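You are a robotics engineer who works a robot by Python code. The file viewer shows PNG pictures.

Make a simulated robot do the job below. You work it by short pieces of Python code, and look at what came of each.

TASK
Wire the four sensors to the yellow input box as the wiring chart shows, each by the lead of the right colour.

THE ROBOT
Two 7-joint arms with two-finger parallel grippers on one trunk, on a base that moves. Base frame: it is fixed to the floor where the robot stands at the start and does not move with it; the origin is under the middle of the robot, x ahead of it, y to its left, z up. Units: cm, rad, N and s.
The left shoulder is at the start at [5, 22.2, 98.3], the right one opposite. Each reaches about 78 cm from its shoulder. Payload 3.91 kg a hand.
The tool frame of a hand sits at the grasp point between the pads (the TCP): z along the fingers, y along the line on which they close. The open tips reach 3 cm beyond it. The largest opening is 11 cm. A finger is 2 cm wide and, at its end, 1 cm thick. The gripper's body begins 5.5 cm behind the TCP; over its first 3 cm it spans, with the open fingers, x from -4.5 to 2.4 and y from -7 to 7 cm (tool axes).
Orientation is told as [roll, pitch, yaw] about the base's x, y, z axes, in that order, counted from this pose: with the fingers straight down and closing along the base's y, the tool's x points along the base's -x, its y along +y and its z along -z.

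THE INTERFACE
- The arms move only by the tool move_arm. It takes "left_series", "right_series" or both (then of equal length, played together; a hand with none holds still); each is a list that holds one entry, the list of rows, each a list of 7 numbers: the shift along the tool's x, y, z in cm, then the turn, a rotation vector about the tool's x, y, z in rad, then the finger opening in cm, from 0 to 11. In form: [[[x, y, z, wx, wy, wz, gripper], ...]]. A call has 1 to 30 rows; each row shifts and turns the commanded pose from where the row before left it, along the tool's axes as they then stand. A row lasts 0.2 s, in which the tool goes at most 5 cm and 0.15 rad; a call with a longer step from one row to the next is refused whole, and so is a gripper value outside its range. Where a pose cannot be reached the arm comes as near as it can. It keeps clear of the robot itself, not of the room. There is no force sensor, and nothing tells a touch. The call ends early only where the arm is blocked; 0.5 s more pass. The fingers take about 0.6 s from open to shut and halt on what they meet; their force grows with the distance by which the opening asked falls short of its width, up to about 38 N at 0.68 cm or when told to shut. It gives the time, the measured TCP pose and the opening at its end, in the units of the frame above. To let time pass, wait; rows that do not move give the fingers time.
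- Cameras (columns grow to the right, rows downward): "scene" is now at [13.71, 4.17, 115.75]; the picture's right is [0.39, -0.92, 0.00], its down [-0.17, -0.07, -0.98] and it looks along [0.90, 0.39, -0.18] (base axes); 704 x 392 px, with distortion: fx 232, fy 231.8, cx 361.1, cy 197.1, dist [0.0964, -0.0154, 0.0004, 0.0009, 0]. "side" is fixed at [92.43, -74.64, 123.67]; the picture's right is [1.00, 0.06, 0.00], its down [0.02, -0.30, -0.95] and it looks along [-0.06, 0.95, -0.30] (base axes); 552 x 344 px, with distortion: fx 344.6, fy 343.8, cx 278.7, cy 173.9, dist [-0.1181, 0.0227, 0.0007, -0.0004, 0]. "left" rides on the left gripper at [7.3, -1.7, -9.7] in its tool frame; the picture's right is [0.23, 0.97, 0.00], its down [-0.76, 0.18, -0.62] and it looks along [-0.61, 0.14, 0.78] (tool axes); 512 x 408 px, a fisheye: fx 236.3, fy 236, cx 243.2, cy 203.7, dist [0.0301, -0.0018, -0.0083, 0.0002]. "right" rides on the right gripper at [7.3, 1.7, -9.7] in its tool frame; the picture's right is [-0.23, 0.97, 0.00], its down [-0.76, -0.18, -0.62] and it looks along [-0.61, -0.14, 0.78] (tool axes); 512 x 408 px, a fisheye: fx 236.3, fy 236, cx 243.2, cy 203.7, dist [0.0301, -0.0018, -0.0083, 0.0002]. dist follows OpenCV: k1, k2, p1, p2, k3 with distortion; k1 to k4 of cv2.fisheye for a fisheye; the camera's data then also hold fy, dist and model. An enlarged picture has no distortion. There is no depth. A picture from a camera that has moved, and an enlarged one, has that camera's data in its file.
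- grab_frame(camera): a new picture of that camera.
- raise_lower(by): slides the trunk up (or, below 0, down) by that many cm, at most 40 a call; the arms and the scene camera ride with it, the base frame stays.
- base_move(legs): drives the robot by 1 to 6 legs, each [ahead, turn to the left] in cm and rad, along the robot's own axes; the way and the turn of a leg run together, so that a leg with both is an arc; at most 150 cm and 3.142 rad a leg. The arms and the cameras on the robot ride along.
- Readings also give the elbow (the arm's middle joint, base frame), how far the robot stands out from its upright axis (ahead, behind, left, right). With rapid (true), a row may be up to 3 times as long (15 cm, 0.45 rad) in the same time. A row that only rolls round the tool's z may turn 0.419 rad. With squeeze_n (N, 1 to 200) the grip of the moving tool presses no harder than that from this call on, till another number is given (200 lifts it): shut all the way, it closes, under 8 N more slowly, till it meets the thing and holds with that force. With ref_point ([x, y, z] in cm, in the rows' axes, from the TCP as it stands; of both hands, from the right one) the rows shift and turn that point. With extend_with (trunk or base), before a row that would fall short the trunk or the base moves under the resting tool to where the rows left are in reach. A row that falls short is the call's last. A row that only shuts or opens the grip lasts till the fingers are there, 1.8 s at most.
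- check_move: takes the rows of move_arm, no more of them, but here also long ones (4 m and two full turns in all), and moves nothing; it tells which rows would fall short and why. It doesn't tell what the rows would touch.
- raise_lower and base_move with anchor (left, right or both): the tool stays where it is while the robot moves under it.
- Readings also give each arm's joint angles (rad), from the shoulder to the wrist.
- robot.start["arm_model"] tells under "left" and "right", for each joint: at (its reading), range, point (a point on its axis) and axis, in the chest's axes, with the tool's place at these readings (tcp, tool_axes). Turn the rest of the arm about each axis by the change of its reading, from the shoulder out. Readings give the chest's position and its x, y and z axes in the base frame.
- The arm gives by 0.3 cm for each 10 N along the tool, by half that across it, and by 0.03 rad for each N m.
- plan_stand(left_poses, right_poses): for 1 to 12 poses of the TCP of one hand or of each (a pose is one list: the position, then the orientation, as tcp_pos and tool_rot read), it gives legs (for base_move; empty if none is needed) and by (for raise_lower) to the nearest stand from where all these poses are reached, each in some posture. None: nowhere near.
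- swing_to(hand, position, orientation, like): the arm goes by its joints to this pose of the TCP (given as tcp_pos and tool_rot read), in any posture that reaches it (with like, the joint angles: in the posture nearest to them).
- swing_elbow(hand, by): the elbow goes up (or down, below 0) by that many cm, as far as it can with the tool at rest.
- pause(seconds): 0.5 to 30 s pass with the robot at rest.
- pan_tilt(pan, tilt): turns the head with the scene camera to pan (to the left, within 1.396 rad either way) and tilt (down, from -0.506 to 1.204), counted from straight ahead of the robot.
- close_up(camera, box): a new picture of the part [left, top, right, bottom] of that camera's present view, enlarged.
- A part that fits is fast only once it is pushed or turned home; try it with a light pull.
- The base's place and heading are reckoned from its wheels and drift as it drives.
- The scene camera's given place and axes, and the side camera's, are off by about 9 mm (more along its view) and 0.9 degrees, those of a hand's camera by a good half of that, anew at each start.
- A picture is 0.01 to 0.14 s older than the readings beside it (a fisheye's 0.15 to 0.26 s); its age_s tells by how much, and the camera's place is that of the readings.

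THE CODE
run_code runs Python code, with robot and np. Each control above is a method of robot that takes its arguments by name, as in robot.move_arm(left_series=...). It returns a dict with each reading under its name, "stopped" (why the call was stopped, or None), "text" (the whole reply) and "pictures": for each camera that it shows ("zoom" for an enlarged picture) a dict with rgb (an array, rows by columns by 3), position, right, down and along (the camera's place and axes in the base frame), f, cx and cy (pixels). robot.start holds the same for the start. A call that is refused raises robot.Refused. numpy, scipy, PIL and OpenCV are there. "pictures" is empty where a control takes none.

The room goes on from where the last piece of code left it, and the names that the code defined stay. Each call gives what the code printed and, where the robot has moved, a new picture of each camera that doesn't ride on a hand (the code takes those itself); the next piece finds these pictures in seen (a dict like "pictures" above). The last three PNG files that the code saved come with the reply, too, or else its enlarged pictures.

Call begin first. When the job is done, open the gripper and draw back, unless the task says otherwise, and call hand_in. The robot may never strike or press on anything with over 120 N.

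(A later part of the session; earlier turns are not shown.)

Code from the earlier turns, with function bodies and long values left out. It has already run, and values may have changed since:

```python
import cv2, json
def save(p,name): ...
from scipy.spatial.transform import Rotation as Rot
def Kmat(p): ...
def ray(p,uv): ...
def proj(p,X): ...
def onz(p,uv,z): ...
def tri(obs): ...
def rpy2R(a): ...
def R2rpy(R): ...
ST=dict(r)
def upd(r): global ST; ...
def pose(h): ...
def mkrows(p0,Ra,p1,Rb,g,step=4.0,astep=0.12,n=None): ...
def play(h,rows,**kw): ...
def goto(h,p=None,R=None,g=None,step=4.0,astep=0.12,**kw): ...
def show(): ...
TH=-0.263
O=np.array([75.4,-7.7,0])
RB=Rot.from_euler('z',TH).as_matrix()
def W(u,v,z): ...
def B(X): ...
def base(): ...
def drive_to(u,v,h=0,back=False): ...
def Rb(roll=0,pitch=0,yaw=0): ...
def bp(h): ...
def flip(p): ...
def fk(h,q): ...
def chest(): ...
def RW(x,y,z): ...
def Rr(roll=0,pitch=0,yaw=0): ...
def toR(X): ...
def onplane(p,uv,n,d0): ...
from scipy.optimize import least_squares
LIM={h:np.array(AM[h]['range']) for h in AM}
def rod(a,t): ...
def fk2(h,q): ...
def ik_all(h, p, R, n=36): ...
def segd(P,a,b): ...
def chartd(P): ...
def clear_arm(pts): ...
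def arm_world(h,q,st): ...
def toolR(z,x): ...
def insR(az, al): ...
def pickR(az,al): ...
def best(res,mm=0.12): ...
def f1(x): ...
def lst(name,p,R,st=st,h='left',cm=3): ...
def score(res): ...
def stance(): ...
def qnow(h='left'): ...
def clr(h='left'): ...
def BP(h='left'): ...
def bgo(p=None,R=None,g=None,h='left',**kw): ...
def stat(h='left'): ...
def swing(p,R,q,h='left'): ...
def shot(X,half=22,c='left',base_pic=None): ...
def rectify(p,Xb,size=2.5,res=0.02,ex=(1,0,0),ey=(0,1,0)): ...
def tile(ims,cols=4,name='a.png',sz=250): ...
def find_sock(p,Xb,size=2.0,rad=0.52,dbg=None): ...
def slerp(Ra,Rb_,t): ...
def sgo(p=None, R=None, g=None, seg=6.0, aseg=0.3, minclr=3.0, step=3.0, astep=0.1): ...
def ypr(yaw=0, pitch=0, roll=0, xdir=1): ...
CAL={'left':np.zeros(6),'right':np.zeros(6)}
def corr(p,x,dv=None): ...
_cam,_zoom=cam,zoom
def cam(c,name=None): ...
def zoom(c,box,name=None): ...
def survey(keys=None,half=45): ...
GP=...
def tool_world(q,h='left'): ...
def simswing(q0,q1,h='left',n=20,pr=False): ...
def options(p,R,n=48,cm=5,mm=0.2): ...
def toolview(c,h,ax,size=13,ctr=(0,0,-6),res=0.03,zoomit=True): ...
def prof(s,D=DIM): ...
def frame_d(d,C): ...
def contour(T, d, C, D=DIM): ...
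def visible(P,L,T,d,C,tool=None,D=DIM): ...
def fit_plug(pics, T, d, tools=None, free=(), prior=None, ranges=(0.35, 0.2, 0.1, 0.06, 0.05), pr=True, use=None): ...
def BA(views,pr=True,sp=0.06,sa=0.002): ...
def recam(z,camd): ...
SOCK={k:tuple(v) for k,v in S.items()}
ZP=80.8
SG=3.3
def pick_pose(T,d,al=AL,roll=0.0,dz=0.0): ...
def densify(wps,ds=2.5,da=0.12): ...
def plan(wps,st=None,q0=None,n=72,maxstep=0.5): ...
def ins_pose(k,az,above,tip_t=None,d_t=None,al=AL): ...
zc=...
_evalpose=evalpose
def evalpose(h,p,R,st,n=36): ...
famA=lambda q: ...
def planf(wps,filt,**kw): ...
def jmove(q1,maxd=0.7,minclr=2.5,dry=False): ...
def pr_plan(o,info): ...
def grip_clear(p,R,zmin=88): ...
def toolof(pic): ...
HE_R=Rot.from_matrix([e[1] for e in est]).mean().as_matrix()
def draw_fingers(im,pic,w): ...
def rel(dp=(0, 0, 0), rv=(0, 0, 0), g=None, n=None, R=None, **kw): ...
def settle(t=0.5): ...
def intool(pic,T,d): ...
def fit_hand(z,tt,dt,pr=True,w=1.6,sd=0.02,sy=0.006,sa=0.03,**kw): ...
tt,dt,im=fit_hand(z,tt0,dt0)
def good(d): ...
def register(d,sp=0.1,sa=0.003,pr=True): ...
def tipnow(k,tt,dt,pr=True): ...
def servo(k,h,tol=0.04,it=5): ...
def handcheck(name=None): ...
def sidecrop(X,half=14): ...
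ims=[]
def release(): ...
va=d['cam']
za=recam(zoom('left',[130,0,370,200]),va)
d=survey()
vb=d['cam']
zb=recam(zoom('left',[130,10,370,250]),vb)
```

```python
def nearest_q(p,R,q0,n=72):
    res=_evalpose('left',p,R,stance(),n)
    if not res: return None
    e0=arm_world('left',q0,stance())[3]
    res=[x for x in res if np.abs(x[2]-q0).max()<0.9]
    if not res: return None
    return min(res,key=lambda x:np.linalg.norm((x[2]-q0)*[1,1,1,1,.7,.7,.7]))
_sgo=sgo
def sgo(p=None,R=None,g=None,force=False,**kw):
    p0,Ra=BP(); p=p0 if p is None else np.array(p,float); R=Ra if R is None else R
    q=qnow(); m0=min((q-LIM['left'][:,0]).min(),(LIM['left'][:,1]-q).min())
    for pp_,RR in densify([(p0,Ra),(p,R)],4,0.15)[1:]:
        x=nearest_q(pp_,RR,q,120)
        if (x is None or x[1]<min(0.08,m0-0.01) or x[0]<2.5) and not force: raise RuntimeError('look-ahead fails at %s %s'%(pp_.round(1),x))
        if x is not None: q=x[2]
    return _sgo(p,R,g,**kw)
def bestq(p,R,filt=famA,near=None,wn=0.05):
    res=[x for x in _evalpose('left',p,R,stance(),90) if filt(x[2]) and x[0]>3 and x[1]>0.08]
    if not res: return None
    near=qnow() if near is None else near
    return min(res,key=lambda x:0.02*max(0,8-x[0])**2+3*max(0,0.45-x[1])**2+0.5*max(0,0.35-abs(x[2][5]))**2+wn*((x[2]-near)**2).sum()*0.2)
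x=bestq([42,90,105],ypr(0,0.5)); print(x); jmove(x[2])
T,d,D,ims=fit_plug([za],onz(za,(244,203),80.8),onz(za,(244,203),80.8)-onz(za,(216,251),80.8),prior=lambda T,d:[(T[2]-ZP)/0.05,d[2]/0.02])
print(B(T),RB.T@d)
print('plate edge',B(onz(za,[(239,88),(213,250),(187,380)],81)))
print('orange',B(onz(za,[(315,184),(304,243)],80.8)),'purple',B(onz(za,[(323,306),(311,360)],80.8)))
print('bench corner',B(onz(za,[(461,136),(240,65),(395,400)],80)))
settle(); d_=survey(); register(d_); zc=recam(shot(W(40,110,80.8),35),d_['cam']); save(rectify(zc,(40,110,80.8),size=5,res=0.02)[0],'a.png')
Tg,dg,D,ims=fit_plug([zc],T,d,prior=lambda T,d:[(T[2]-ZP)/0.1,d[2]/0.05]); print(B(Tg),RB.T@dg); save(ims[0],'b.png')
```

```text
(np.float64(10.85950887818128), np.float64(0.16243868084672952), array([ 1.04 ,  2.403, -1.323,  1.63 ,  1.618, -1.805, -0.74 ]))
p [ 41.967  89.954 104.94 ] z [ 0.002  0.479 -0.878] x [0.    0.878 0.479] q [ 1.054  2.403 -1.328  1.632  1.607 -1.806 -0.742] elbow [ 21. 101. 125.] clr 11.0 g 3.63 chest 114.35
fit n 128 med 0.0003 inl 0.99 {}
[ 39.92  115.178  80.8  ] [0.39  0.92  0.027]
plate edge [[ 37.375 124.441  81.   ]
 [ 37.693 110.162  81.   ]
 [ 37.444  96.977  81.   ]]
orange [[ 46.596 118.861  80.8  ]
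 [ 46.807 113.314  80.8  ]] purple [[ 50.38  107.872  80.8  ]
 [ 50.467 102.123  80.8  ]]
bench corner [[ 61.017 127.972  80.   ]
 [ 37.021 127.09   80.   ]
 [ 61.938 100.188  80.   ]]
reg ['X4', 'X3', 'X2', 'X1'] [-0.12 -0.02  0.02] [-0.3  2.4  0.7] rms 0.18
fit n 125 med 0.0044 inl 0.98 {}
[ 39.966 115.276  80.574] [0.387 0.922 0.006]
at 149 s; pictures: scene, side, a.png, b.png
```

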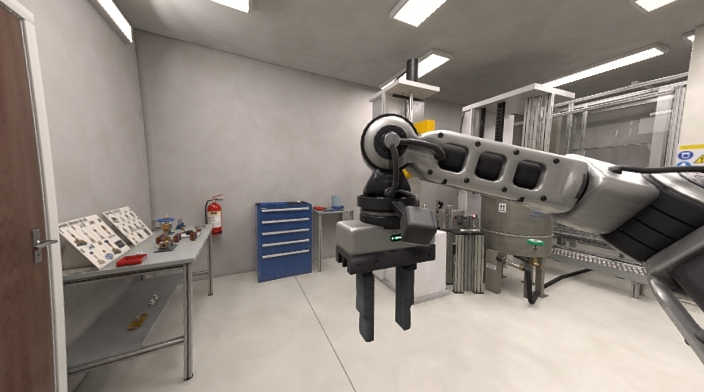

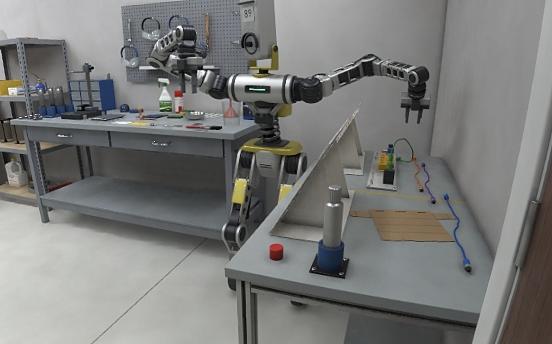

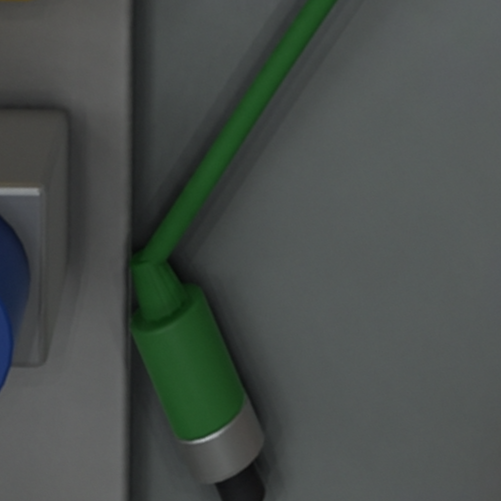

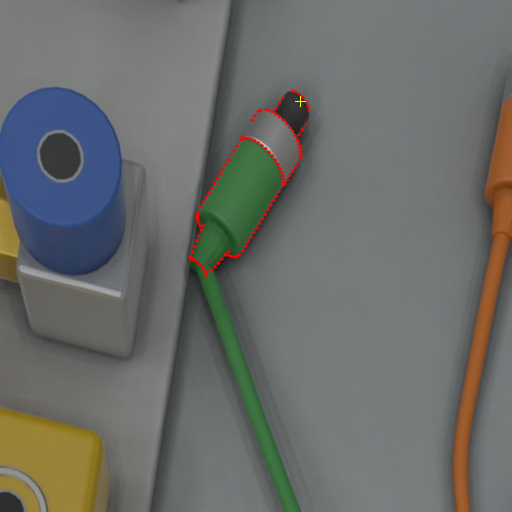

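```python
def tipt(al): return np.array([0.3,0,2.4])+SG*np.array([-np.sin(al),0,np.cos(al)])
s0=stance()
def tst(name,wps,dvs=(0,10),zs=(114.4,120)):
    for dv in dvs:
        for zc in zs:
            for nm,ff in(('P',lambda q:famA(q) and q[5]>0),('N',lambda q:famA(q) and q[5]<0)):
                o,info=planf(wps,ff,st=(s0[0],s0[1]+dv,s0[2],zc),n=60)
                if o: print(name,dv,zc,nm,info,o[-1][2].round(2))
Rv=ypr(0,0,0,-1)
tst('push',[(np.array([39,112.3,92]),Rv),(np.array([39,112.3,84.2]),Rv),(np.array([42.5,112.3,84.2]),Rv)])
for al in(np.radians(62),):
    p,R=pick_pose((42.3,115.5),(0,1),al); tst('pick',[(p+[0,0,8],R),(p,R)])
    for az in(-np.pi/2,-np.pi/2-0.6,-np.pi):
        p,R=ins_pose('X4',az,-1.1,tipt(al),al=al); tst('X4 %.1f'%az,[(p+[0,0,5],R),(p,R)])
```

```text
push 0 114.4 P (2.27, 'clr', 7.2, 'margin', 0.07) [ 1.26  2.46 -2.42  1.07 -0.67  0.9  -1.82]
push 0 120 P (1.99, 'clr', 5.0, 'margin', 0.14) [-0.86  1.35 -1.84  0.95  1.43  1.14 -2.66]
push 0 120 N (1.34, 'clr', 5.0, 'margin', 0.18) [-0.86  1.35 -1.84  0.95 -1.71 -1.14  0.48]
push 10 114.4 P (0.21, 'clr', 7.4, 'margin', 0.31) [-0.03  1.85 -2.26  1.37  1.    0.86 -2.56]
push 10 114.4 N (0.1, 'clr', 6.7, 'margin', 0.36) [-0.24  1.81 -2.14  1.37 -2.04 -0.92  0.54]
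push 10 120 P (0.34, 'clr', 9.7, 'margin', 0.25) [-0.15  1.67 -2.19  1.27  1.15  0.85 -2.6 ]
push 10 120 N (0.15, 'clr', 9.7, 'margin', 0.36) [-0.15  1.67 -2.19  1.27 -1.99 -0.85  0.54]
pick 0 114.4 P (0.18, 'clr', 5.7, 'margin', 0.32) [-0.09  1.75 -2.23  1.33  0.54  0.48 -2.15]
pick 0 114.4 N (0.26, 'clr', 4.9, 'margin', 0.32) [-0.42  1.72 -1.98  1.33 -2.42 -0.52  0.88]
pick 0 120 P (0.84, 'clr', 6.7, 'margin', 0.15) [ 1.53  2.41 -2.4   1.21 -1.73  1.   -1.  ]
pick 0 120 N (0.84, 'clr', 6.7, 'margin', 0.15) [ 1.53  2.41 -2.4   1.21  1.41 -1.    2.15]
pick 10 114.4 P (0.04, 'clr', 9.0, 'margin', 0.36) [ 0.03  1.95 -1.9   1.49 -0.48  0.48 -1.23]
pick 10 114.4 N (0.04, 'clr', 9.2, 'margin', 0.34) [ 0.2   1.98 -1.97  1.49  2.47 -0.52  2.04]
pick 10 120 P (0.04, 'clr', 11.6, 'margin', 0.51) [ 0.15  1.79 -1.99  1.38 -0.55  0.45 -1.13]
pick 10 120 N (0.04, 'clr', 11.9, 'margin', 0.42) [ 0.4   1.82 -2.15  1.38  2.41 -0.49  2.13]
X4 -1.6 10 114.4 P (0.43, 'clr', 6.1, 'margin', 0.15) [ 0.9   2.21 -2.42  1.72  0.96  1.07 -2.83]
X4 -1.6 10 114.4 N (0.03, 'clr', 7.2, 'margin', 0.42) [ 0.12  1.89 -2.14  1.72 -1.72 -1.52  0.13]
X4 -1.6 10 120 P (1.34, 'clr', 2.8, 'margin', 0.08) [ 1.52  2.49 -2.48  1.59  0.26  0.8  -2.43]
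X4 -1.6 10 120 N (0.05, 'clr', 7.2, 'margin', 0.43) [ 0.01  1.68 -2.06  1.59 -1.6  -1.57  0.1 ]
X4 -2.2 0 114.4 P (0.87, 'clr', 3.5, 'margin', 0.1) [ 1.46  2.32 -2.46  1.05 -0.05  1.62 -2.48]
X4 -2.2 10 114.4 P (0.24, 'clr', 6.6, 'margin', 0.19) [ 0.75  1.91 -2.37  1.25  0.66  1.52 -2.78]
X4 -2.2 10 114.4 N (0.07, 'clr', 6.3, 'margin', 0.32) [ 0.45  1.83 -2.25  1.25 -2.31 -1.61  0.27]
X4 -2.2 10 120 P (0.69, 'clr', 4.5, 'margin', 0.08) [ 1.76  2.25 -2.48  1.1  -0.21  1.4  -2.31]
at 149 s; pictures: none, as the robot has not moved
```

```python
ZMIN=[101.]
def grip_clear(p,R,zmin=None):
    g=GP.copy(); g[:4,1]=np.sign(g[:4,1])*(ST['left_grip_width']/2+1.2); P=p+g@R.T
    return min(chartd(P).min(),(62.5-P[:,0]).min(),(P[:,2]-ZMIN[0]).min()+3, P[:,0].min()-8)
def selfclear(q):
    p,R,pts,_=fk2('left',q); P=p+GP@R.T
    return min(segd(P,pts[3],pts[3]+(pts[5]-pts[3])*0.75).min()-4,segd(P,pts[1],pts[3]).min()-6)
def jroute(q1,tries=400,need=3.0,seed=0):
    q0=qnow(); q1=np.array(q1); rng=np.random.default_rng(seed)
    ok=lambda a,b:simswing(a,b,n=12)>=need and min(selfclear(a+(b-a)*t) for t in np.linspace(0,1,6))>0.5
    if ok(q0,q1): return [q1]
    best=None
    for i in range(tries):
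        v=(q0+q1)/2+rng.normal(size=7)*[.4,.2,.4,.25,.8,.6,.8]*(0.5+i/tries); v=np.clip(v,LIM['left'][:,0]+0.15,LIM['left'][:,1]-0.15)
        L=np.linalg.norm(v-q0)+np.linalg.norm(q1-v)
        if best is not None and L>=best[0]: continue
        if simswing(v,v,n=1)>=need and ok(q0,v) and ok(v,q1): best=(L,v)
    if best is None: raise RuntimeError('no route')
    return [best[1],q1]
def jgo(q1,need=3.0,**kw):
    for q in jroute(q1,need=need,**kw): jmove(q,minclr=need-0.7)
upd(robot.raise_lower(by=6)); upd(robot.base_move(legs=[[-10,0]])); print(base()); stat()
x=bestq([42,108,106],Rv,lambda q:famA(q) and q[5]<0 and q[4]<0,wn=0); print(x)
rt=jroute(x[2]); print(rt)
q=qnow()
for v in rt: simswing(q,v,pr=True,n=8); q=v
```

```text
[-21.766  99.461  -1.594]
p [ 42.224 100.037 110.98 ] z [-0.     0.476 -0.879] x [0.001 0.879 0.476] q [ 1.038  2.403 -1.333  1.628  1.618 -1.792 -0.744] elbow [ 22. 111. 131.] clr 16.2 g 3.63 chest 120.3
(np.float64(15.77077698080016), np.float64(0.4287079023371123), array([-0.686,  2.137, -2.064,  1.572, -2.017, -1.292,  0.536]))
[array([ 0.218,  2.331, -1.61 ,  1.545, -0.693, -1.705, -0.393]), array([-0.686,  2.137, -2.064,  1.572, -2.017, -1.292,  0.536])]
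0.0 tcp [ 43. 100. 111.] elb [ 22. 111. 131.] wr [ 43.  91. 128.] 9.8
0.14 tcp [ 47. 105. 114.] elb [ 22. 109. 133.] wr [ 43.  91. 126.] 9.1
0.29 tcp [ 51. 107. 119.] elb [ 23. 108. 135.] wr [ 44.  91. 125.] 6.3
0.43 tcp [ 54. 107. 126.] elb [ 23. 106. 136.] wr [ 44.  91. 123.] 4.6
0.57 tcp [ 55. 104. 131.] elb [ 23. 104. 137.] wr [ 44.  91. 122.] 3.2
0.71 tcp [ 56.  98. 135.] elb [ 23. 102. 138.] wr [ 45.  92. 121.] 3.2
0.86 tcp [ 55.  91. 136.] elb [ 23. 100. 139.] wr [ 45.  93. 121.] 4.5
1.0 tcp [ 54.  85. 134.] elb [ 23.  98. 139.] wr [ 45.  94. 120.] 6.3
0.0 tcp [ 54.  85. 134.] elb [ 23.  98. 139.] wr [ 45.  94. 120.] 6.3
0.14 tcp [ 53.  82. 128.] elb [ 24.  95. 139.] wr [ 45.  96. 119.] 5.5
0.29 tcp [ 53.  81. 122.] elb [ 24.  93. 138.] wr [ 45.  98. 118.] 5.1
0.43 tcp [ 52.  83. 115.] elb [ 25.  91. 137.] wr [ 44. 100. 118.] 5.4
0.57 tcp [ 50.  87. 110.] elb [ 25.  89. 136.] wr [ 44. 103. 119.] 6.5
0.71 tcp [ 48.  93. 106.] elb [ 25.  87. 135.] wr [ 43. 105. 120.] 4.1
0.86 tcp [ 45. 101. 105.] elb [ 26.  86. 134.] wr [ 43. 107. 122.] 3.0
1.0 tcp [ 42. 108. 106.] elb [ 26.  85. 132.] wr [ 42. 108. 125.] 5.0
at 151 s; pictures: scene, side
```

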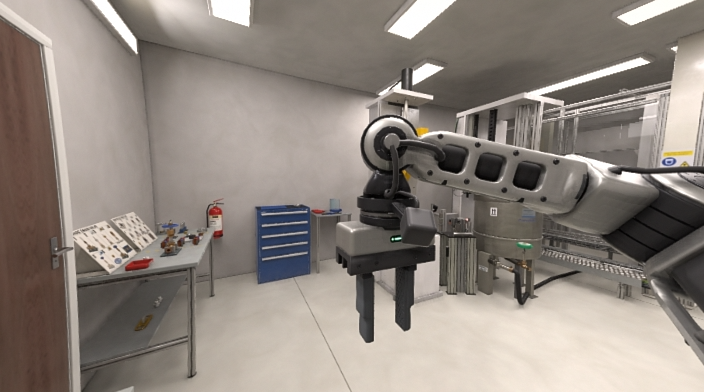

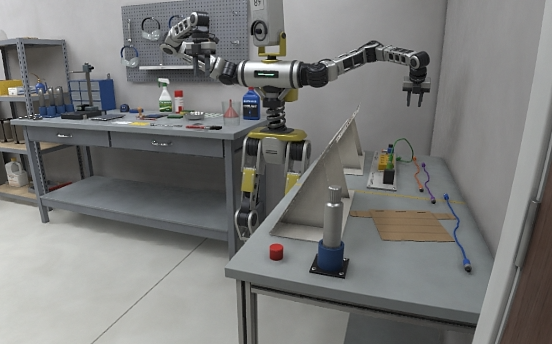

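```python
for q in rt: jmove(q,minclr=2.3)
def survey(keys=None,half=45,size=1.0,keep=False):
    p=_cam('left'); pc=corr(p,CAL['left']); d={'pose':pose('left'),'full':p,'z':{},'det':{}}
    for k in keys or [k for k in SOCK if k not in USED]:
        X=W(*SOCK[k]); dirn=(X-p['position']); dirn/=np.linalg.norm(dirn)
        if dirn@p['along']<0.55: continue
        z=shot(X,half,base_pic=pc) or shot(X,20,base_pic=pc)
        if z is not None:
            d['z'][k]=z; uv,X,s,rad,e=find_sock(z,SOCK[k],size=size); d['det'][k]=(uv,s,rad,e,X)
    return d
USED={'cage'}
def reframe(ds,apply=True):
    global O,TH,RB
    obs=[(corr(d['full'],CAL['left']),ray(d['z'][k],v[0]),k) for d in ds for k,v in good(d).items()]
    c0=np.array([34.3,97,0])
    def tf(x,S): return c0+rod([0,0,1],x[3])@(np.array(S)-c0)+x[:3]
    def f(x):
        return np.concatenate([np.cross(W(*tf(x,SOCK[k]))-c['position'],r)/0.08 for c,r,k in obs]+[[x[2]/0.1,x[3]/0.01]])
    s=least_squares(f,np.zeros(4)); x=s.x; print('reframe',x,'n',len(obs),'rms',np.sqrt(np.mean(s.fun**2)))
    if apply:
        On=W(*tf(x,[0,0,0])); TH+=x[3]; RB=Rot.from_euler('z',TH).as_matrix(); O=On
settle(); d1=survey(size=1.8); print({k:(v[4]-SOCK[k]).round(2) for k,v in good(d1).items()}); cam('left','a.png')
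sgo([41,111,98]); settle(); stat(); d2=survey(size=1.8); print({k:(v[4]-SOCK[k]).round(2) for k,v in good(d2).items()}); cam('left','b.png')
reframe([d1,d2]); print(base())
```

```text
p [ 53.659  84.723 134.25 ] z [ 0.449 -0.5    0.74 ] x [-0.886 -0.143  0.441] q [ 0.227  2.32  -1.62   1.522 -0.696 -1.696 -0.389] elbow [ 23.  98. 139.] clr 17.9 g 3.63 chest 120.35
p [ 41.985 108.196 106.16 ] z [-0.     0.001 -1.   ] x [ 0.    -1.    -0.001] q [-0.702  2.115 -2.073  1.546 -2.002 -1.314  0.539] elbow [ 26.  85. 132.] clr 15.7 g 3.63 chest 120.52
{'X2': array([-0.46, -0.14,  0.  ]), 'X1': array([-0.46, -0.15,  0.  ]), 'lev': array([-0.49, -0.15,  0.  ])}
p [ 41.041 111.048  97.91 ] z [-0.     0.001 -1.   ] x [ 0.    -1.    -0.001] q [-0.656  1.958 -1.981  1.546 -1.92  -1.136  0.445] elbow [ 28.  88. 128.] clr 14.0 g 3.63 chest 120.52
{'X1': array([-0.36, -0.13,  0.  ]), 'lev': array([-0.4 , -0.11,  0.  ])}
reframe [-0.436 -0.136 -0.007  0.   ] n 5 rms 0.31280401490889514
[-21.331  99.652  -1.594]
at 163 s; pictures: scene, side, a.png, b.png
```

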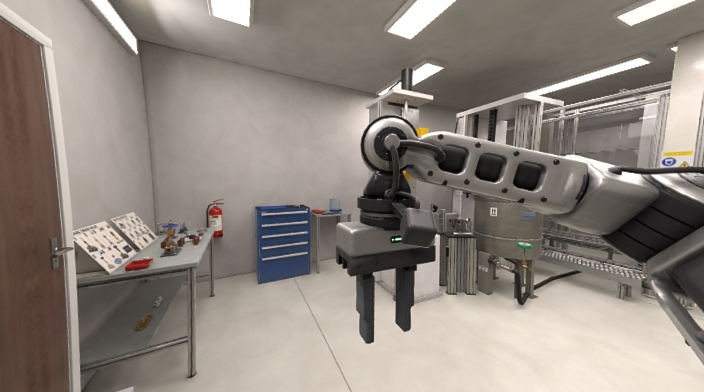

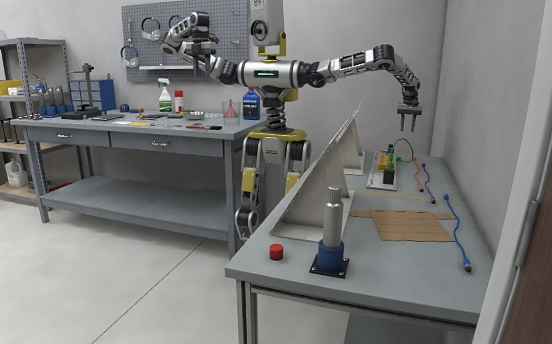

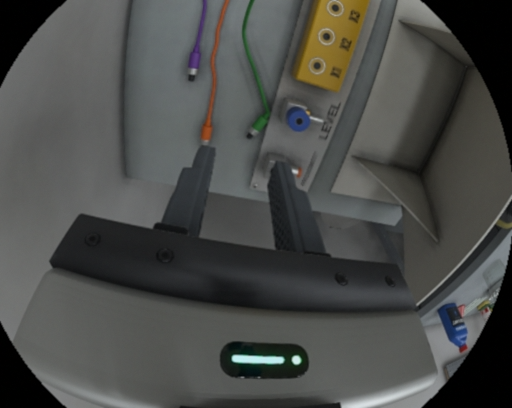

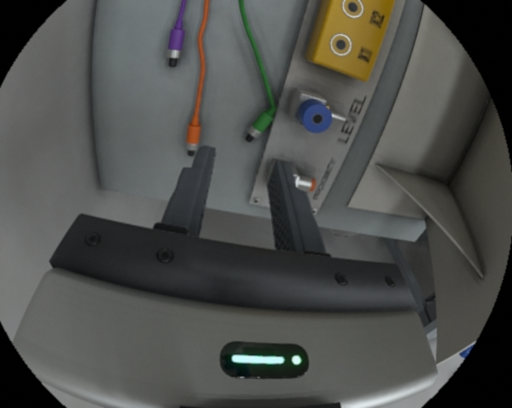

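```python
CAL['left']=CAL['left'].copy(); CAL['left'][:3]+=HE_R.T@np.array([0,-0.25,0])
reframe([d1,d2]); print(base())
def look_plug(Tb,db,half=40,zs=0.15,name=None,tool=True,ds=0.02,reg=True):
    settle(); d=survey(); cm=register(d) if reg else corr(d['full'],CAL['left'])
    X=W(*Tb)-2.7*(RB@np.array(db,float)); z=shot(X,half,base_pic=cm) or shot(X,25,base_pic=cm); z=recam(z,cm)
    T,dd,D,ims=fit_plug([z],W(*Tb),RB@np.array(db,float),tools=[(*toolof(z),ST['left_grip_width'])],prior=lambda T,d:[(T[2]-Tb[2])/zs,(d[2]-db[2])/ds])
    if name: save(draw_fingers(ims[0],z,ST['left_grip_width']),name)
    print('plug',B(T),RB.T@dd,'tool',B(toolof(z)[0])); return B(T),RB.T@dd,z
sgo([39.2,112.4,90]); stat()
sgo([39.2,112.4,86.3]); stat()
Tg,dg,z=look_plug([39.95,115.25,80.7],[0.387,0.922,0],half=70,name='a.png'); cam('left','b.png'); zoom('side',[360,130,452,188],'c.png');
```

```text
reframe [ 0.249  0.    -0.006  0.   ] n 5 rms 0.31260760264098236
[-21.579  99.657  -1.594]
p [ 39.138 112.347  89.972] z [-0.    -0.001 -1.   ] x [-0.    -1.     0.001] q [-0.606  1.82  -1.881  1.548 -1.84  -0.951  0.346] elbow [ 29.  91. 126.] clr 12.2 g 3.63 chest 120.52
p [ 39.181 112.38   86.362] z [-0.002 -0.001 -1.   ] x [-0.    -1.     0.001] q [-0.583  1.742 -1.831  1.487 -1.831 -0.876  0.353] elbow [ 30.  92. 124.] clr 11.1 g 3.63 chest 120.52
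reg ['lev'] [ 0.01 -0.08 -0.05] [ 0.  -0.2  0.4] rms 0.03
fit n 107 med 0.0047 inl 0.97 {}
plug [ 39.984 115.292  80.675] [0.385 0.923 0.005] tool [ 39.392 112.38   86.316]
at 166 s; pictures: scene, side, a.png, b.png, c.png
```

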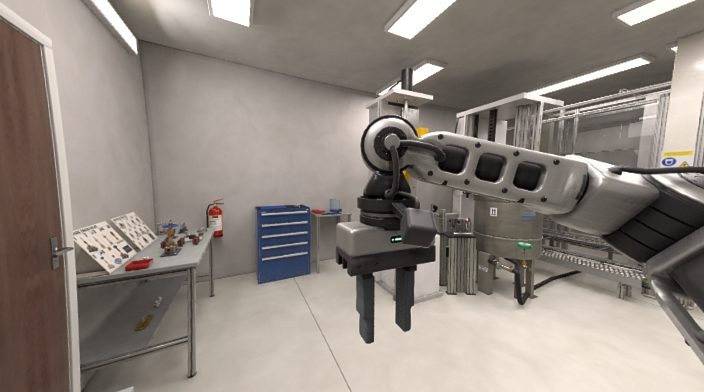

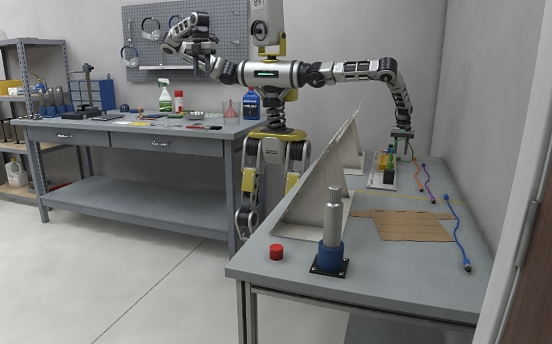

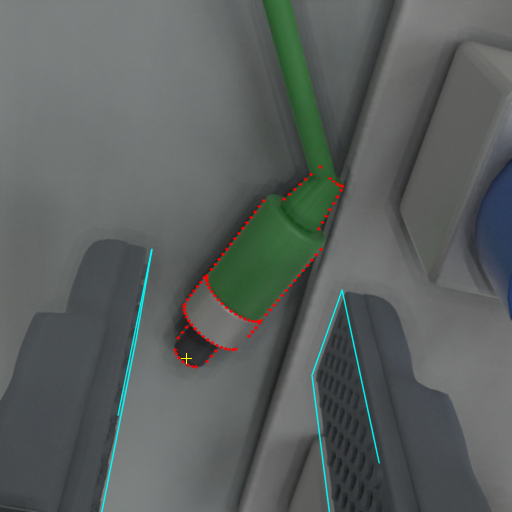

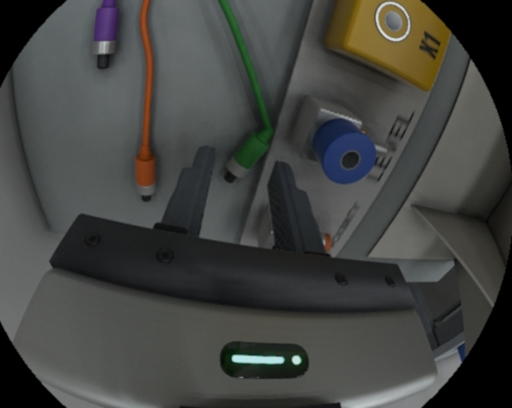

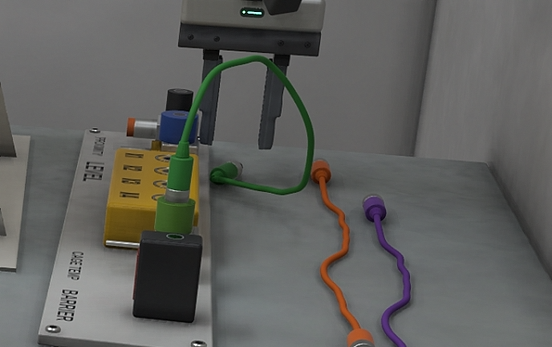

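```python
rel([-0.25,0,-2.2]); settle(); stat()
rel([2.9,0,0],n=8); rel(g=2.5,n=1); rel(n=2); settle(); stat()
zoom('left',[170,70,330,230],'a.png')
Tg,dg,z=look_plug([41.9,115.5,80.7],[0.05,1,0],half=70,name='b.png'); zoom('side',[360,130,452,188],'c.png');
```

```text
p [ 39.006 112.415  84.182] z [ 0.     0.001 -1.   ] x [-0.    -1.    -0.001] q [-0.567  1.695 -1.805  1.456 -1.82  -0.833  0.347] elbow [ 30.  93. 122.] clr 10.3 g 3.63 chest 120.52
p [ 41.817 112.436  84.172] z [-0.002 -0.001 -1.   ] x [-0.    -1.     0.001] q [-0.583  1.655 -1.803  1.311 -1.895 -0.874  0.48 ] elbow [ 30.  94. 121.] clr 9.7 g 2.53 chest 120.52
reg ['lev'] [ 0.04 -0.08 -0.1 ] [ 0.2 -0.7  0.6] rms 0.05
fit n 53 med 0.0168 inl 0.66 {}
plug [ 41.585 115.643  80.399] [0.039 0.999 0.011] tool [ 42.102 112.459  84.075]
at 171 s; pictures: scene, side, a.png, b.png, c.png
```

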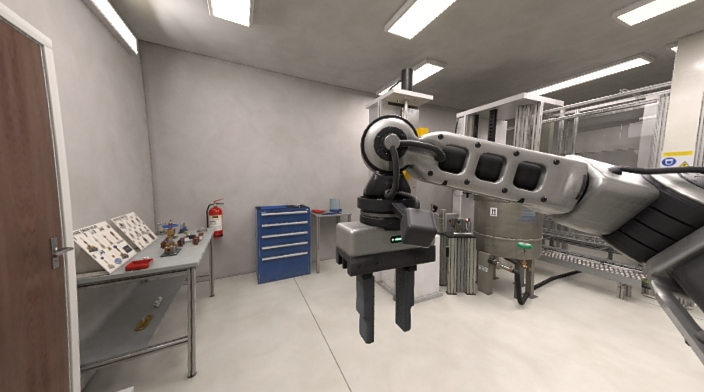

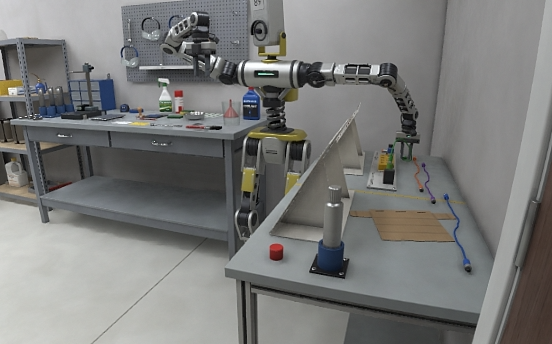

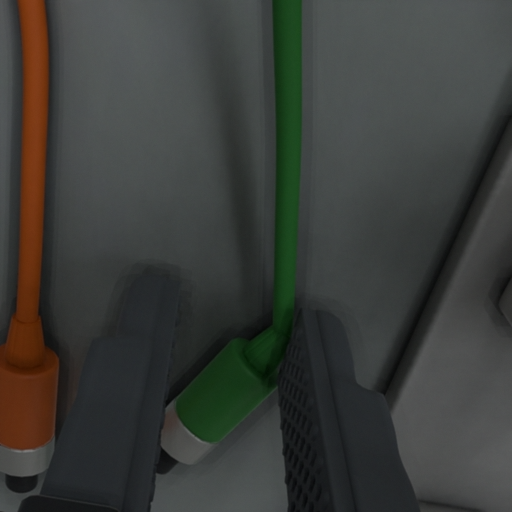

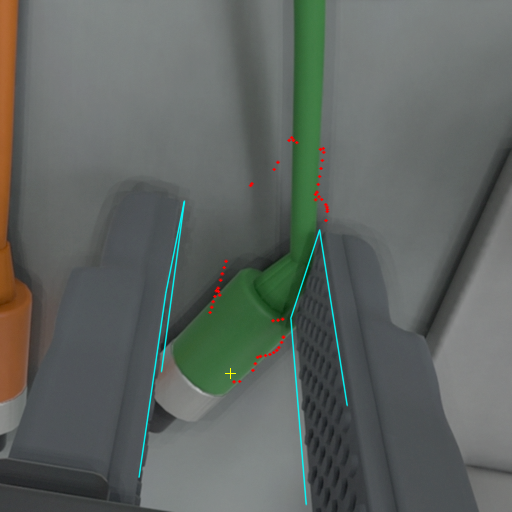

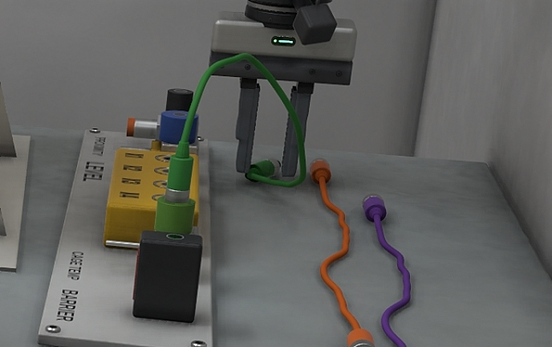

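```python
rel([0,0,4.0]); settle(); stat()
d=survey(); cm=register(d); z=recam(shot(W(42.5,114.5,80.7),50),cm)
def grid(z,ctr,size=6,res=0.02,name='a.png'):
    im,g=rectify(z,ctr,size,res); im=np.clip(255*(im/255.)**0.7,0,255).astype(np.uint8)
    stp=1 if size<=8 else 5
    for t in range(0,140,stp):
        i=int(round((t-ctr[0]+size)/res)); j=int(round((t-ctr[1]+size)/res))
        if 0<=i<len(g): cv2.line(im,(i,0),(i,8),(255,0,0),1); cv2.putText(im,str(t),(i-8,20),0,0.35,(255,0,0))
        if 0<=j<len(g): cv2.line(im,(0,j),(8,j),(255,0,0),1); cv2.putText(im,str(t),(10,j+4),0,0.35,(255,0,0))
    if name: save(im,name)
    return im
grid(z,(42.5,114.5,80.7),size=5); save(z,'b.png')
```

```text
p [ 41.876 112.41   88.122] z [-0.002 -0.001 -1.   ] x [-0.    -1.     0.001] q [-0.616  1.742 -1.848  1.386 -1.883 -0.953  0.459] elbow [ 30.  92. 123.] clr 11.1 g 2.53 chest 120.52
reg ['X1', 'lev'] [ 0.02  0.09 -0.17] [-0.2 -0.3 -3.3] rms 0.25
at 173 s; pictures: scene, side, a.png, b.png
```

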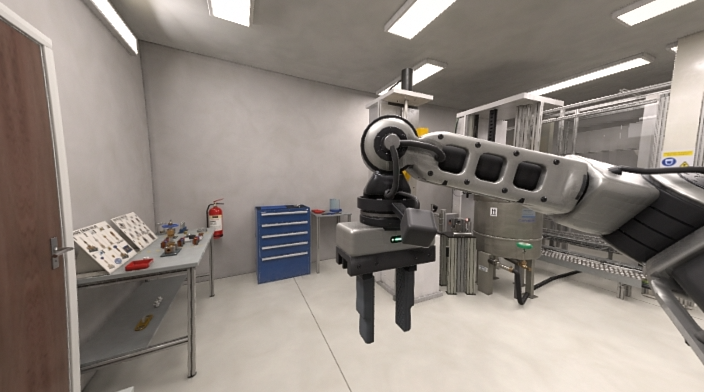

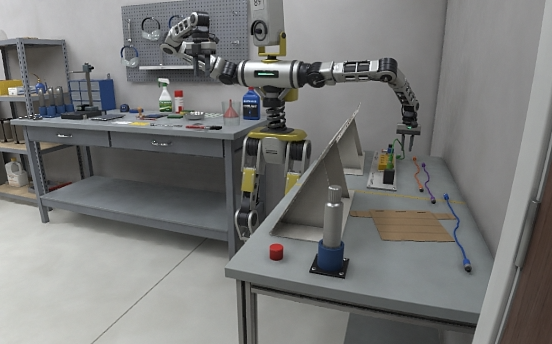

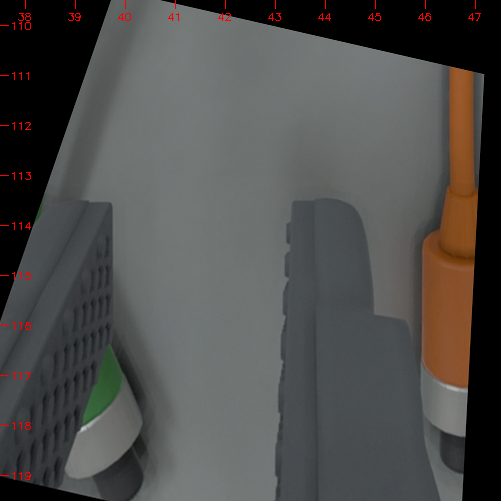

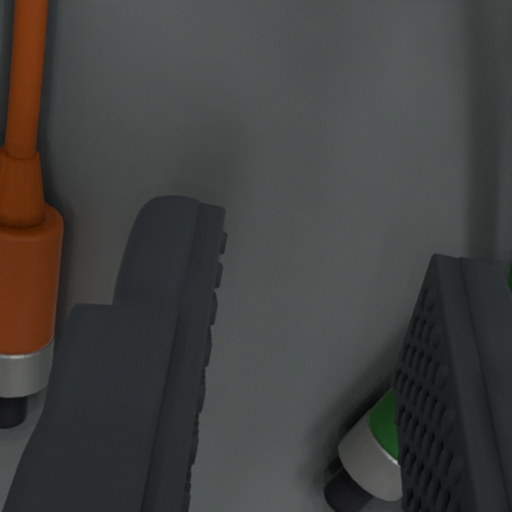

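```python
rel(g=6.0,n=1); sgo([40,116,93]); settle(); stat()
d=survey(); cm=register(d); z=recam(shot(W(40,113,80.7),75),cm); grid(z,(40,114,80.7),size=8,res=0.025); cam('left','b.png'); zoom('side',[360,130,452,188],'c.png');
```

```text
p [ 40.04  115.924  93.022] z [-0.002  0.001 -1.   ] x [-0.    -1.    -0.001] q [-0.672  1.751 -2.005  1.454 -1.784 -1.14   0.335] elbow [ 30.  92. 123.] clr 11.3 g 6.04 chest 120.52
reg ['lev'] [ 0.11  0.08 -0.04] [ 0.7 -1.   0. ] rms 0.08
at 176 s; pictures: scene, side, a.png, b.png, c.png
```

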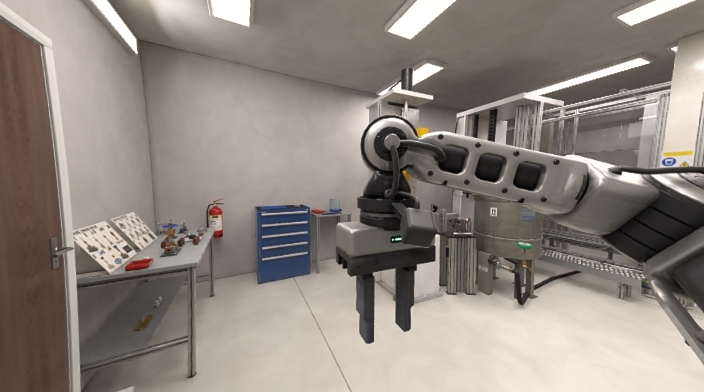

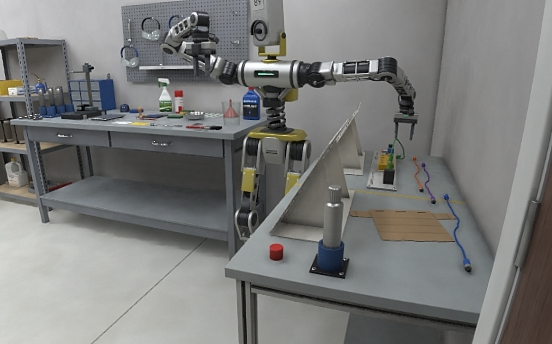

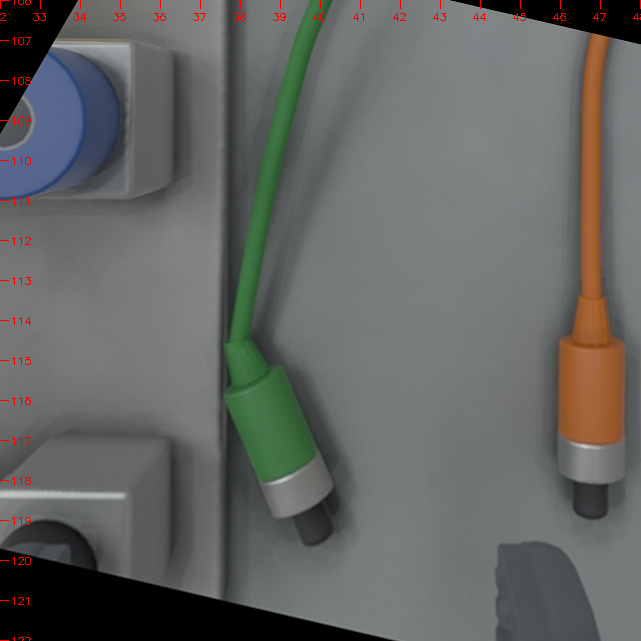

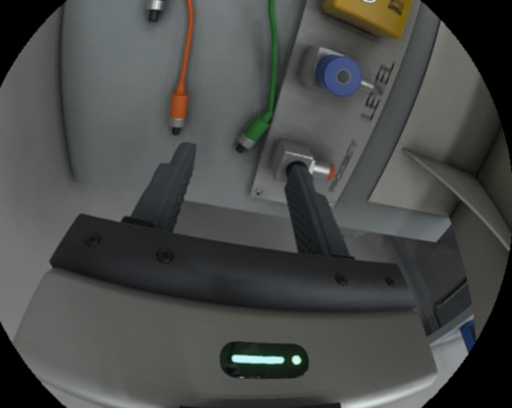

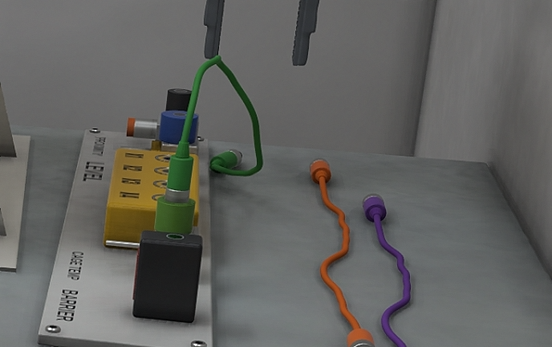

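```python
Tg,dg,z=look_plug([39.9,119.6,80.7],[0.35,0.937,0],half=40,name='a.png')
A65=np.radians(65); ZP=80.7
pp,Rp=pick_pose(Tg,dg,A65); nn=np.array([dg[1],-dg[0],0]); nn/=np.linalg.norm(nn); print(pp,nn)
for nm,ff in(('P',lambda q:famA(q) and q[5]>0),('N',lambda q:famA(q) and q[5]<0)):
    o,info=planf([(pp+[0,0,10],Rp),(pp,Rp),(pp+2*nn,Rp)],ff); pr_plan(o,info)
o,info=planf([BP(),(pp+[0,0,10],Rp),(pp,Rp),(pp+2*nn,Rp)],famA,q0=qnow()); pr_plan(o,info)
```

```text
reg ['lev'] [ 0.12  0.07 -0.04] [ 0.7 -1.1  0.1] rms 0.08
fit n 115 med 0.0025 inl 0.99 {}
plug [ 39.997 119.494  80.72 ] [0.391 0.921 0.001] tool [ 40.283 115.975  93.125]
[ 38.327 115.557  83.109] [ 0.921 -0.391  0.   ]
(0.68, 'clr', 9.3, 'margin', 0.17)
   [ 38.3 115.6  93.1] [-0.69  2.   -1.74  1.84  1.54  0.43  2.83] 11.4 0.18
   [ 38.3 115.6  85.6] [-0.73  1.82 -1.55  1.71  1.77  0.3   2.64] 9.7 0.36
   [ 40.2 114.8  83.1] [-0.77  1.76 -1.44  1.59  1.6   0.23  2.83] 10.4 0.17
(0.25, 'clr', 9.3, 'margin', 0.38)
   [ 38.3 115.6  93.1] [-0.69  2.   -1.74  1.84 -1.6  -0.43 -0.32] 11.4 0.47
   [ 38.3 115.6  85.6] [-0.73  1.82 -1.55  1.71 -1.37 -0.3  -0.5 ] 9.7 0.43
   [ 40.2 114.8  83.1] [-0.77  1.76 -1.44  1.59 -1.55 -0.23 -0.31] 10.4 0.38
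(0.52, 'clr', 9.3, 'margin', 0.38)
   [ 40.  115.9  93. ] [-0.7   1.76 -1.97  1.48 -1.78 -1.13  0.32] 11.4 0.45
   [ 38.3 115.6  93.1] [-0.69  2.   -1.74  1.84 -1.6  -0.43 -0.32] 11.4 0.47
   [ 40.2 114.8  83.1] [-0.77  1.76 -1.44  1.59 -1.55 -0.23 -0.31] 10.4 0.38
at 176 s; pictures: scene, side, a.png
```

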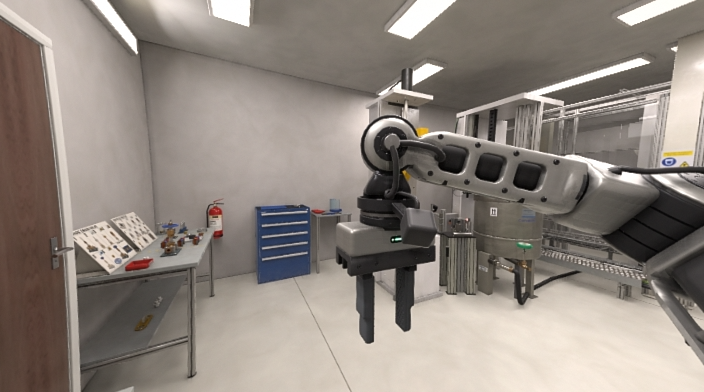

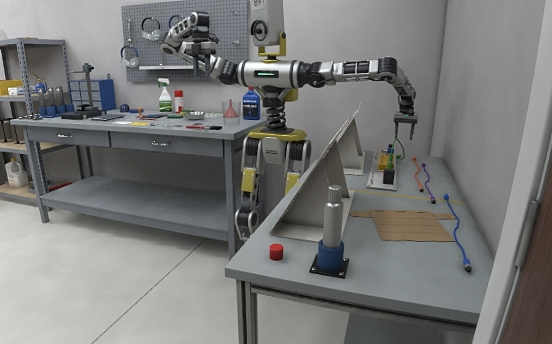

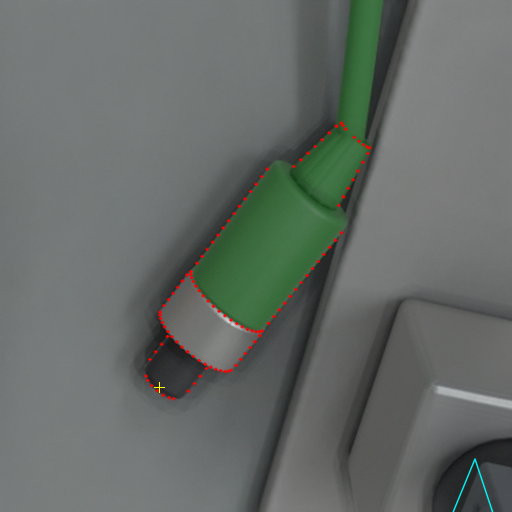

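```python
rel(g=3.0,n=1)
sgo(pp+0.45*nn+[0,0,10],Rp); sgo(pp+0.45*nn+[0,0,3.2],Rp); stat()
Tg,dg,z=look_plug(Tg,dg,half=70,name='a.png'); cam('left','b.png'); zoom('side',[360,130,452,188],'c.png')
pp,Rp=pick_pose(Tg,dg,A65,dz=Tg[2]-ZP); dp=pp+0.45*nn+[0,0,1.0]-B(toolof(z)[0]); print(dp)
```

```text
p [ 38.761 115.446  86.312] z [ 0.164  0.386 -0.908] x [-0.351 -0.837 -0.42 ] q [-0.525  1.836 -1.717  1.696 -1.529 -0.264 -0.382] elbow [ 29.  91. 126.] clr 10.5 g 3.03 chest 120.37
reg ['lev', 'prox'] [ 0.04 -0.03 -0.19] [-2.5 -0.1 -5.1] rms 0.25
fit n 122 med 0.0055 inl 0.98 {}
plug [ 39.962 119.51   80.558] [0.391 0.92  0.007] tool [ 38.853 115.488  86.134]
[-0.149 -0.09  -2.167]
at 181 s; pictures: scene, side, a.png, b.png, c.png
```

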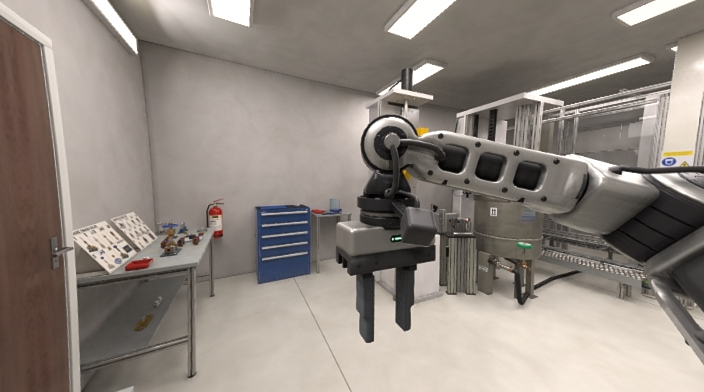

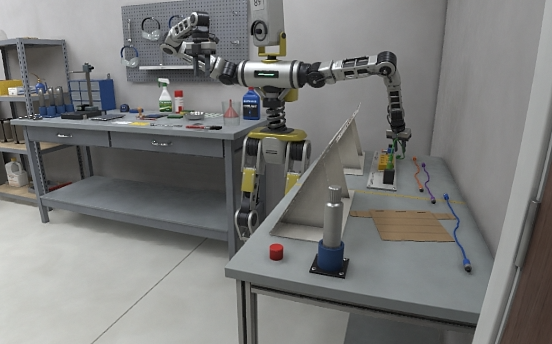

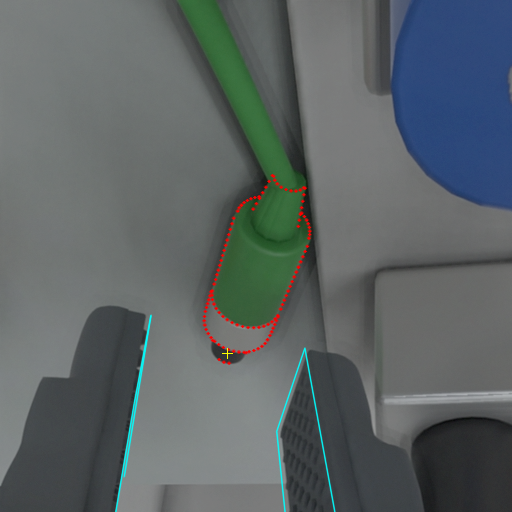

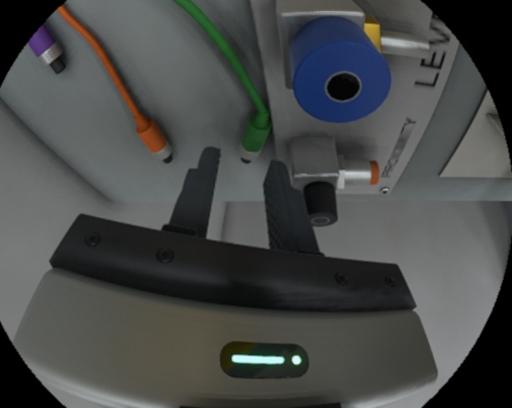

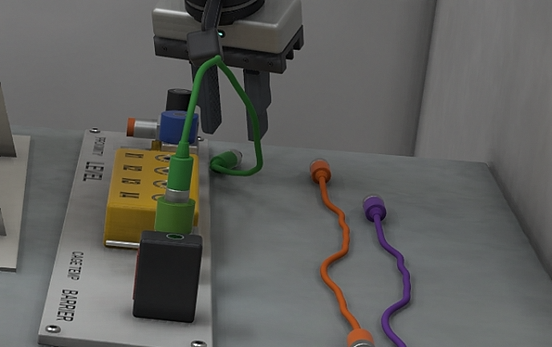

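```python
rel(dp); settle(); stat()
rel(1.9*nn,n=8); settle(); zoom('left',[170,70,330,230],'a.png')
rel([0,0,-0.95],n=4); stat()
Tg2,dg2,z=look_plug(Tg+1.65*nn,dg,half=70,name='b.png',reg=False); print(intool(z,W(*Tg2),RB@dg2))
```

```text
p [ 38.472 115.171  84.222] z [ 0.162  0.387 -0.908] x [-0.351 -0.837 -0.42 ] q [-0.51   1.784 -1.689  1.66  -1.447 -0.222 -0.459] elbow [ 30.  91. 124.] clr 10.0 g 3.03 chest 120.37
p [ 40.35  114.579  83.112] z [ 0.167  0.386 -0.907] x [-0.353 -0.836 -0.421] q [-0.534  1.756 -1.637  1.571 -1.721 -0.195 -0.169] elbow [ 30.  92. 123.] clr 10.9 g 3.03 chest 120.37
fit n 98 med 0.0054 inl 0.91 {}
plug [ 41.341 119.247  80.786] [0.334 0.943 0.019] tool [ 40.316 114.57   83.19 ]
(array([-3.262,  0.872,  4.16 ]), array([-0.913,  0.059,  0.403]))
at 186 s; pictures: scene, side, a.png, b.png
```

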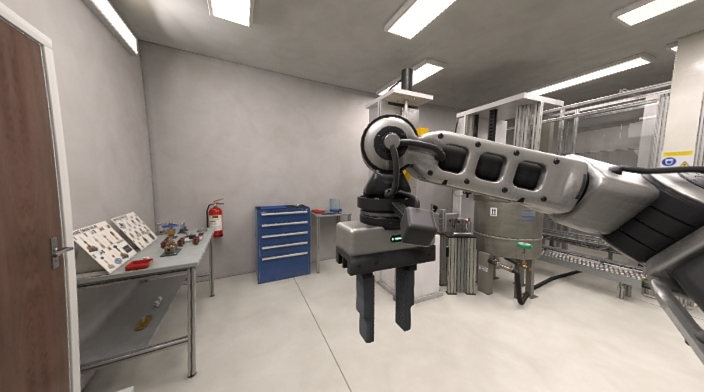

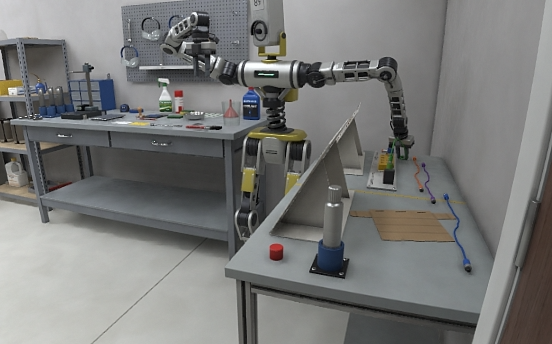

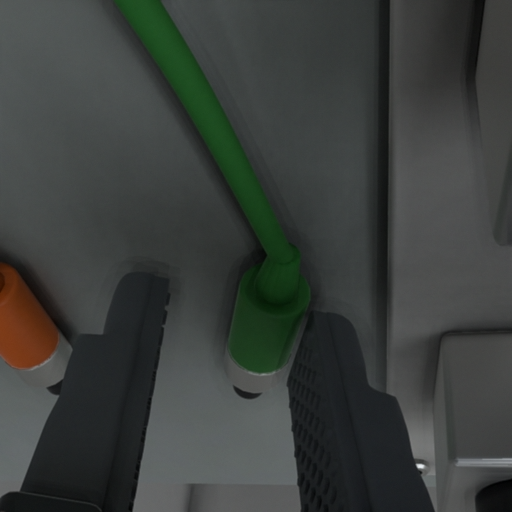

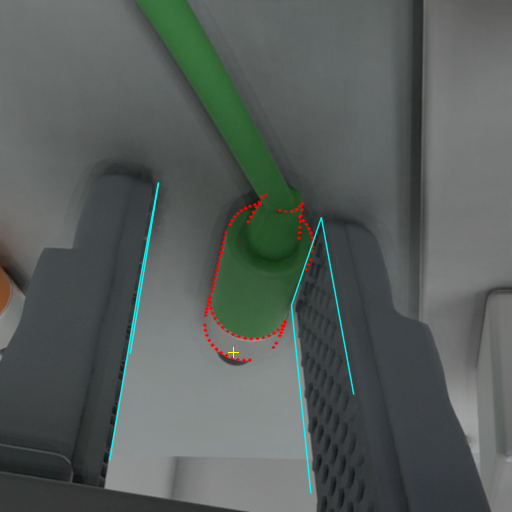

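```python
rel(0.3*np.array([dg[0],dg[1],0])+[0,0,-0.05],n=2); rel(g=0.0,n=1); rel(n=2); settle(); stat()
dt=np.array([-np.sin(A65),0,np.cos(A65)]); tt=np.array([-2.95,0,4.05])
z=zoom('left',[170,90,320,240]); tt,dt,im=fit_hand(z,tt,dt,sd=0.1,ranges=(0.4,0.25,0.1,0.06,0.05)); save(im,'a.png')
rel([1.0,0,3.0]); settle()
z=zoom('left',[170,90,320,240]); tt,dt,im=fit_hand(z,tt,dt,sd=0.1); save(im,'b.png'); save(z,'c.png')
```

```text
p [ 40.48  114.903  83.192] z [ 0.168  0.392 -0.905] x [-0.35  -0.834 -0.426] q [-0.538  1.749 -1.639  1.562 -1.721 -0.194 -0.168] elbow [ 29.  92. 123.] clr 10.9 g 1.42 chest 120.37
fit n 50 med 0.0072 inl 0.94 {}
tip [-2.95  -0.041  4.056] dir [-0.898 -0.004  0.44 ] alpha 63.9 centre [ 0.014 -0.028  2.604]
fit n 58 med 0.0055 inl 0.93 {}
tip [-2.719 -0.034  4.333] dir [-0.894  0.003  0.448] alpha 63.4 centre [ 0.231 -0.044  2.853]
at 190 s; pictures: scene, side, a.png, b.png, c.png
```

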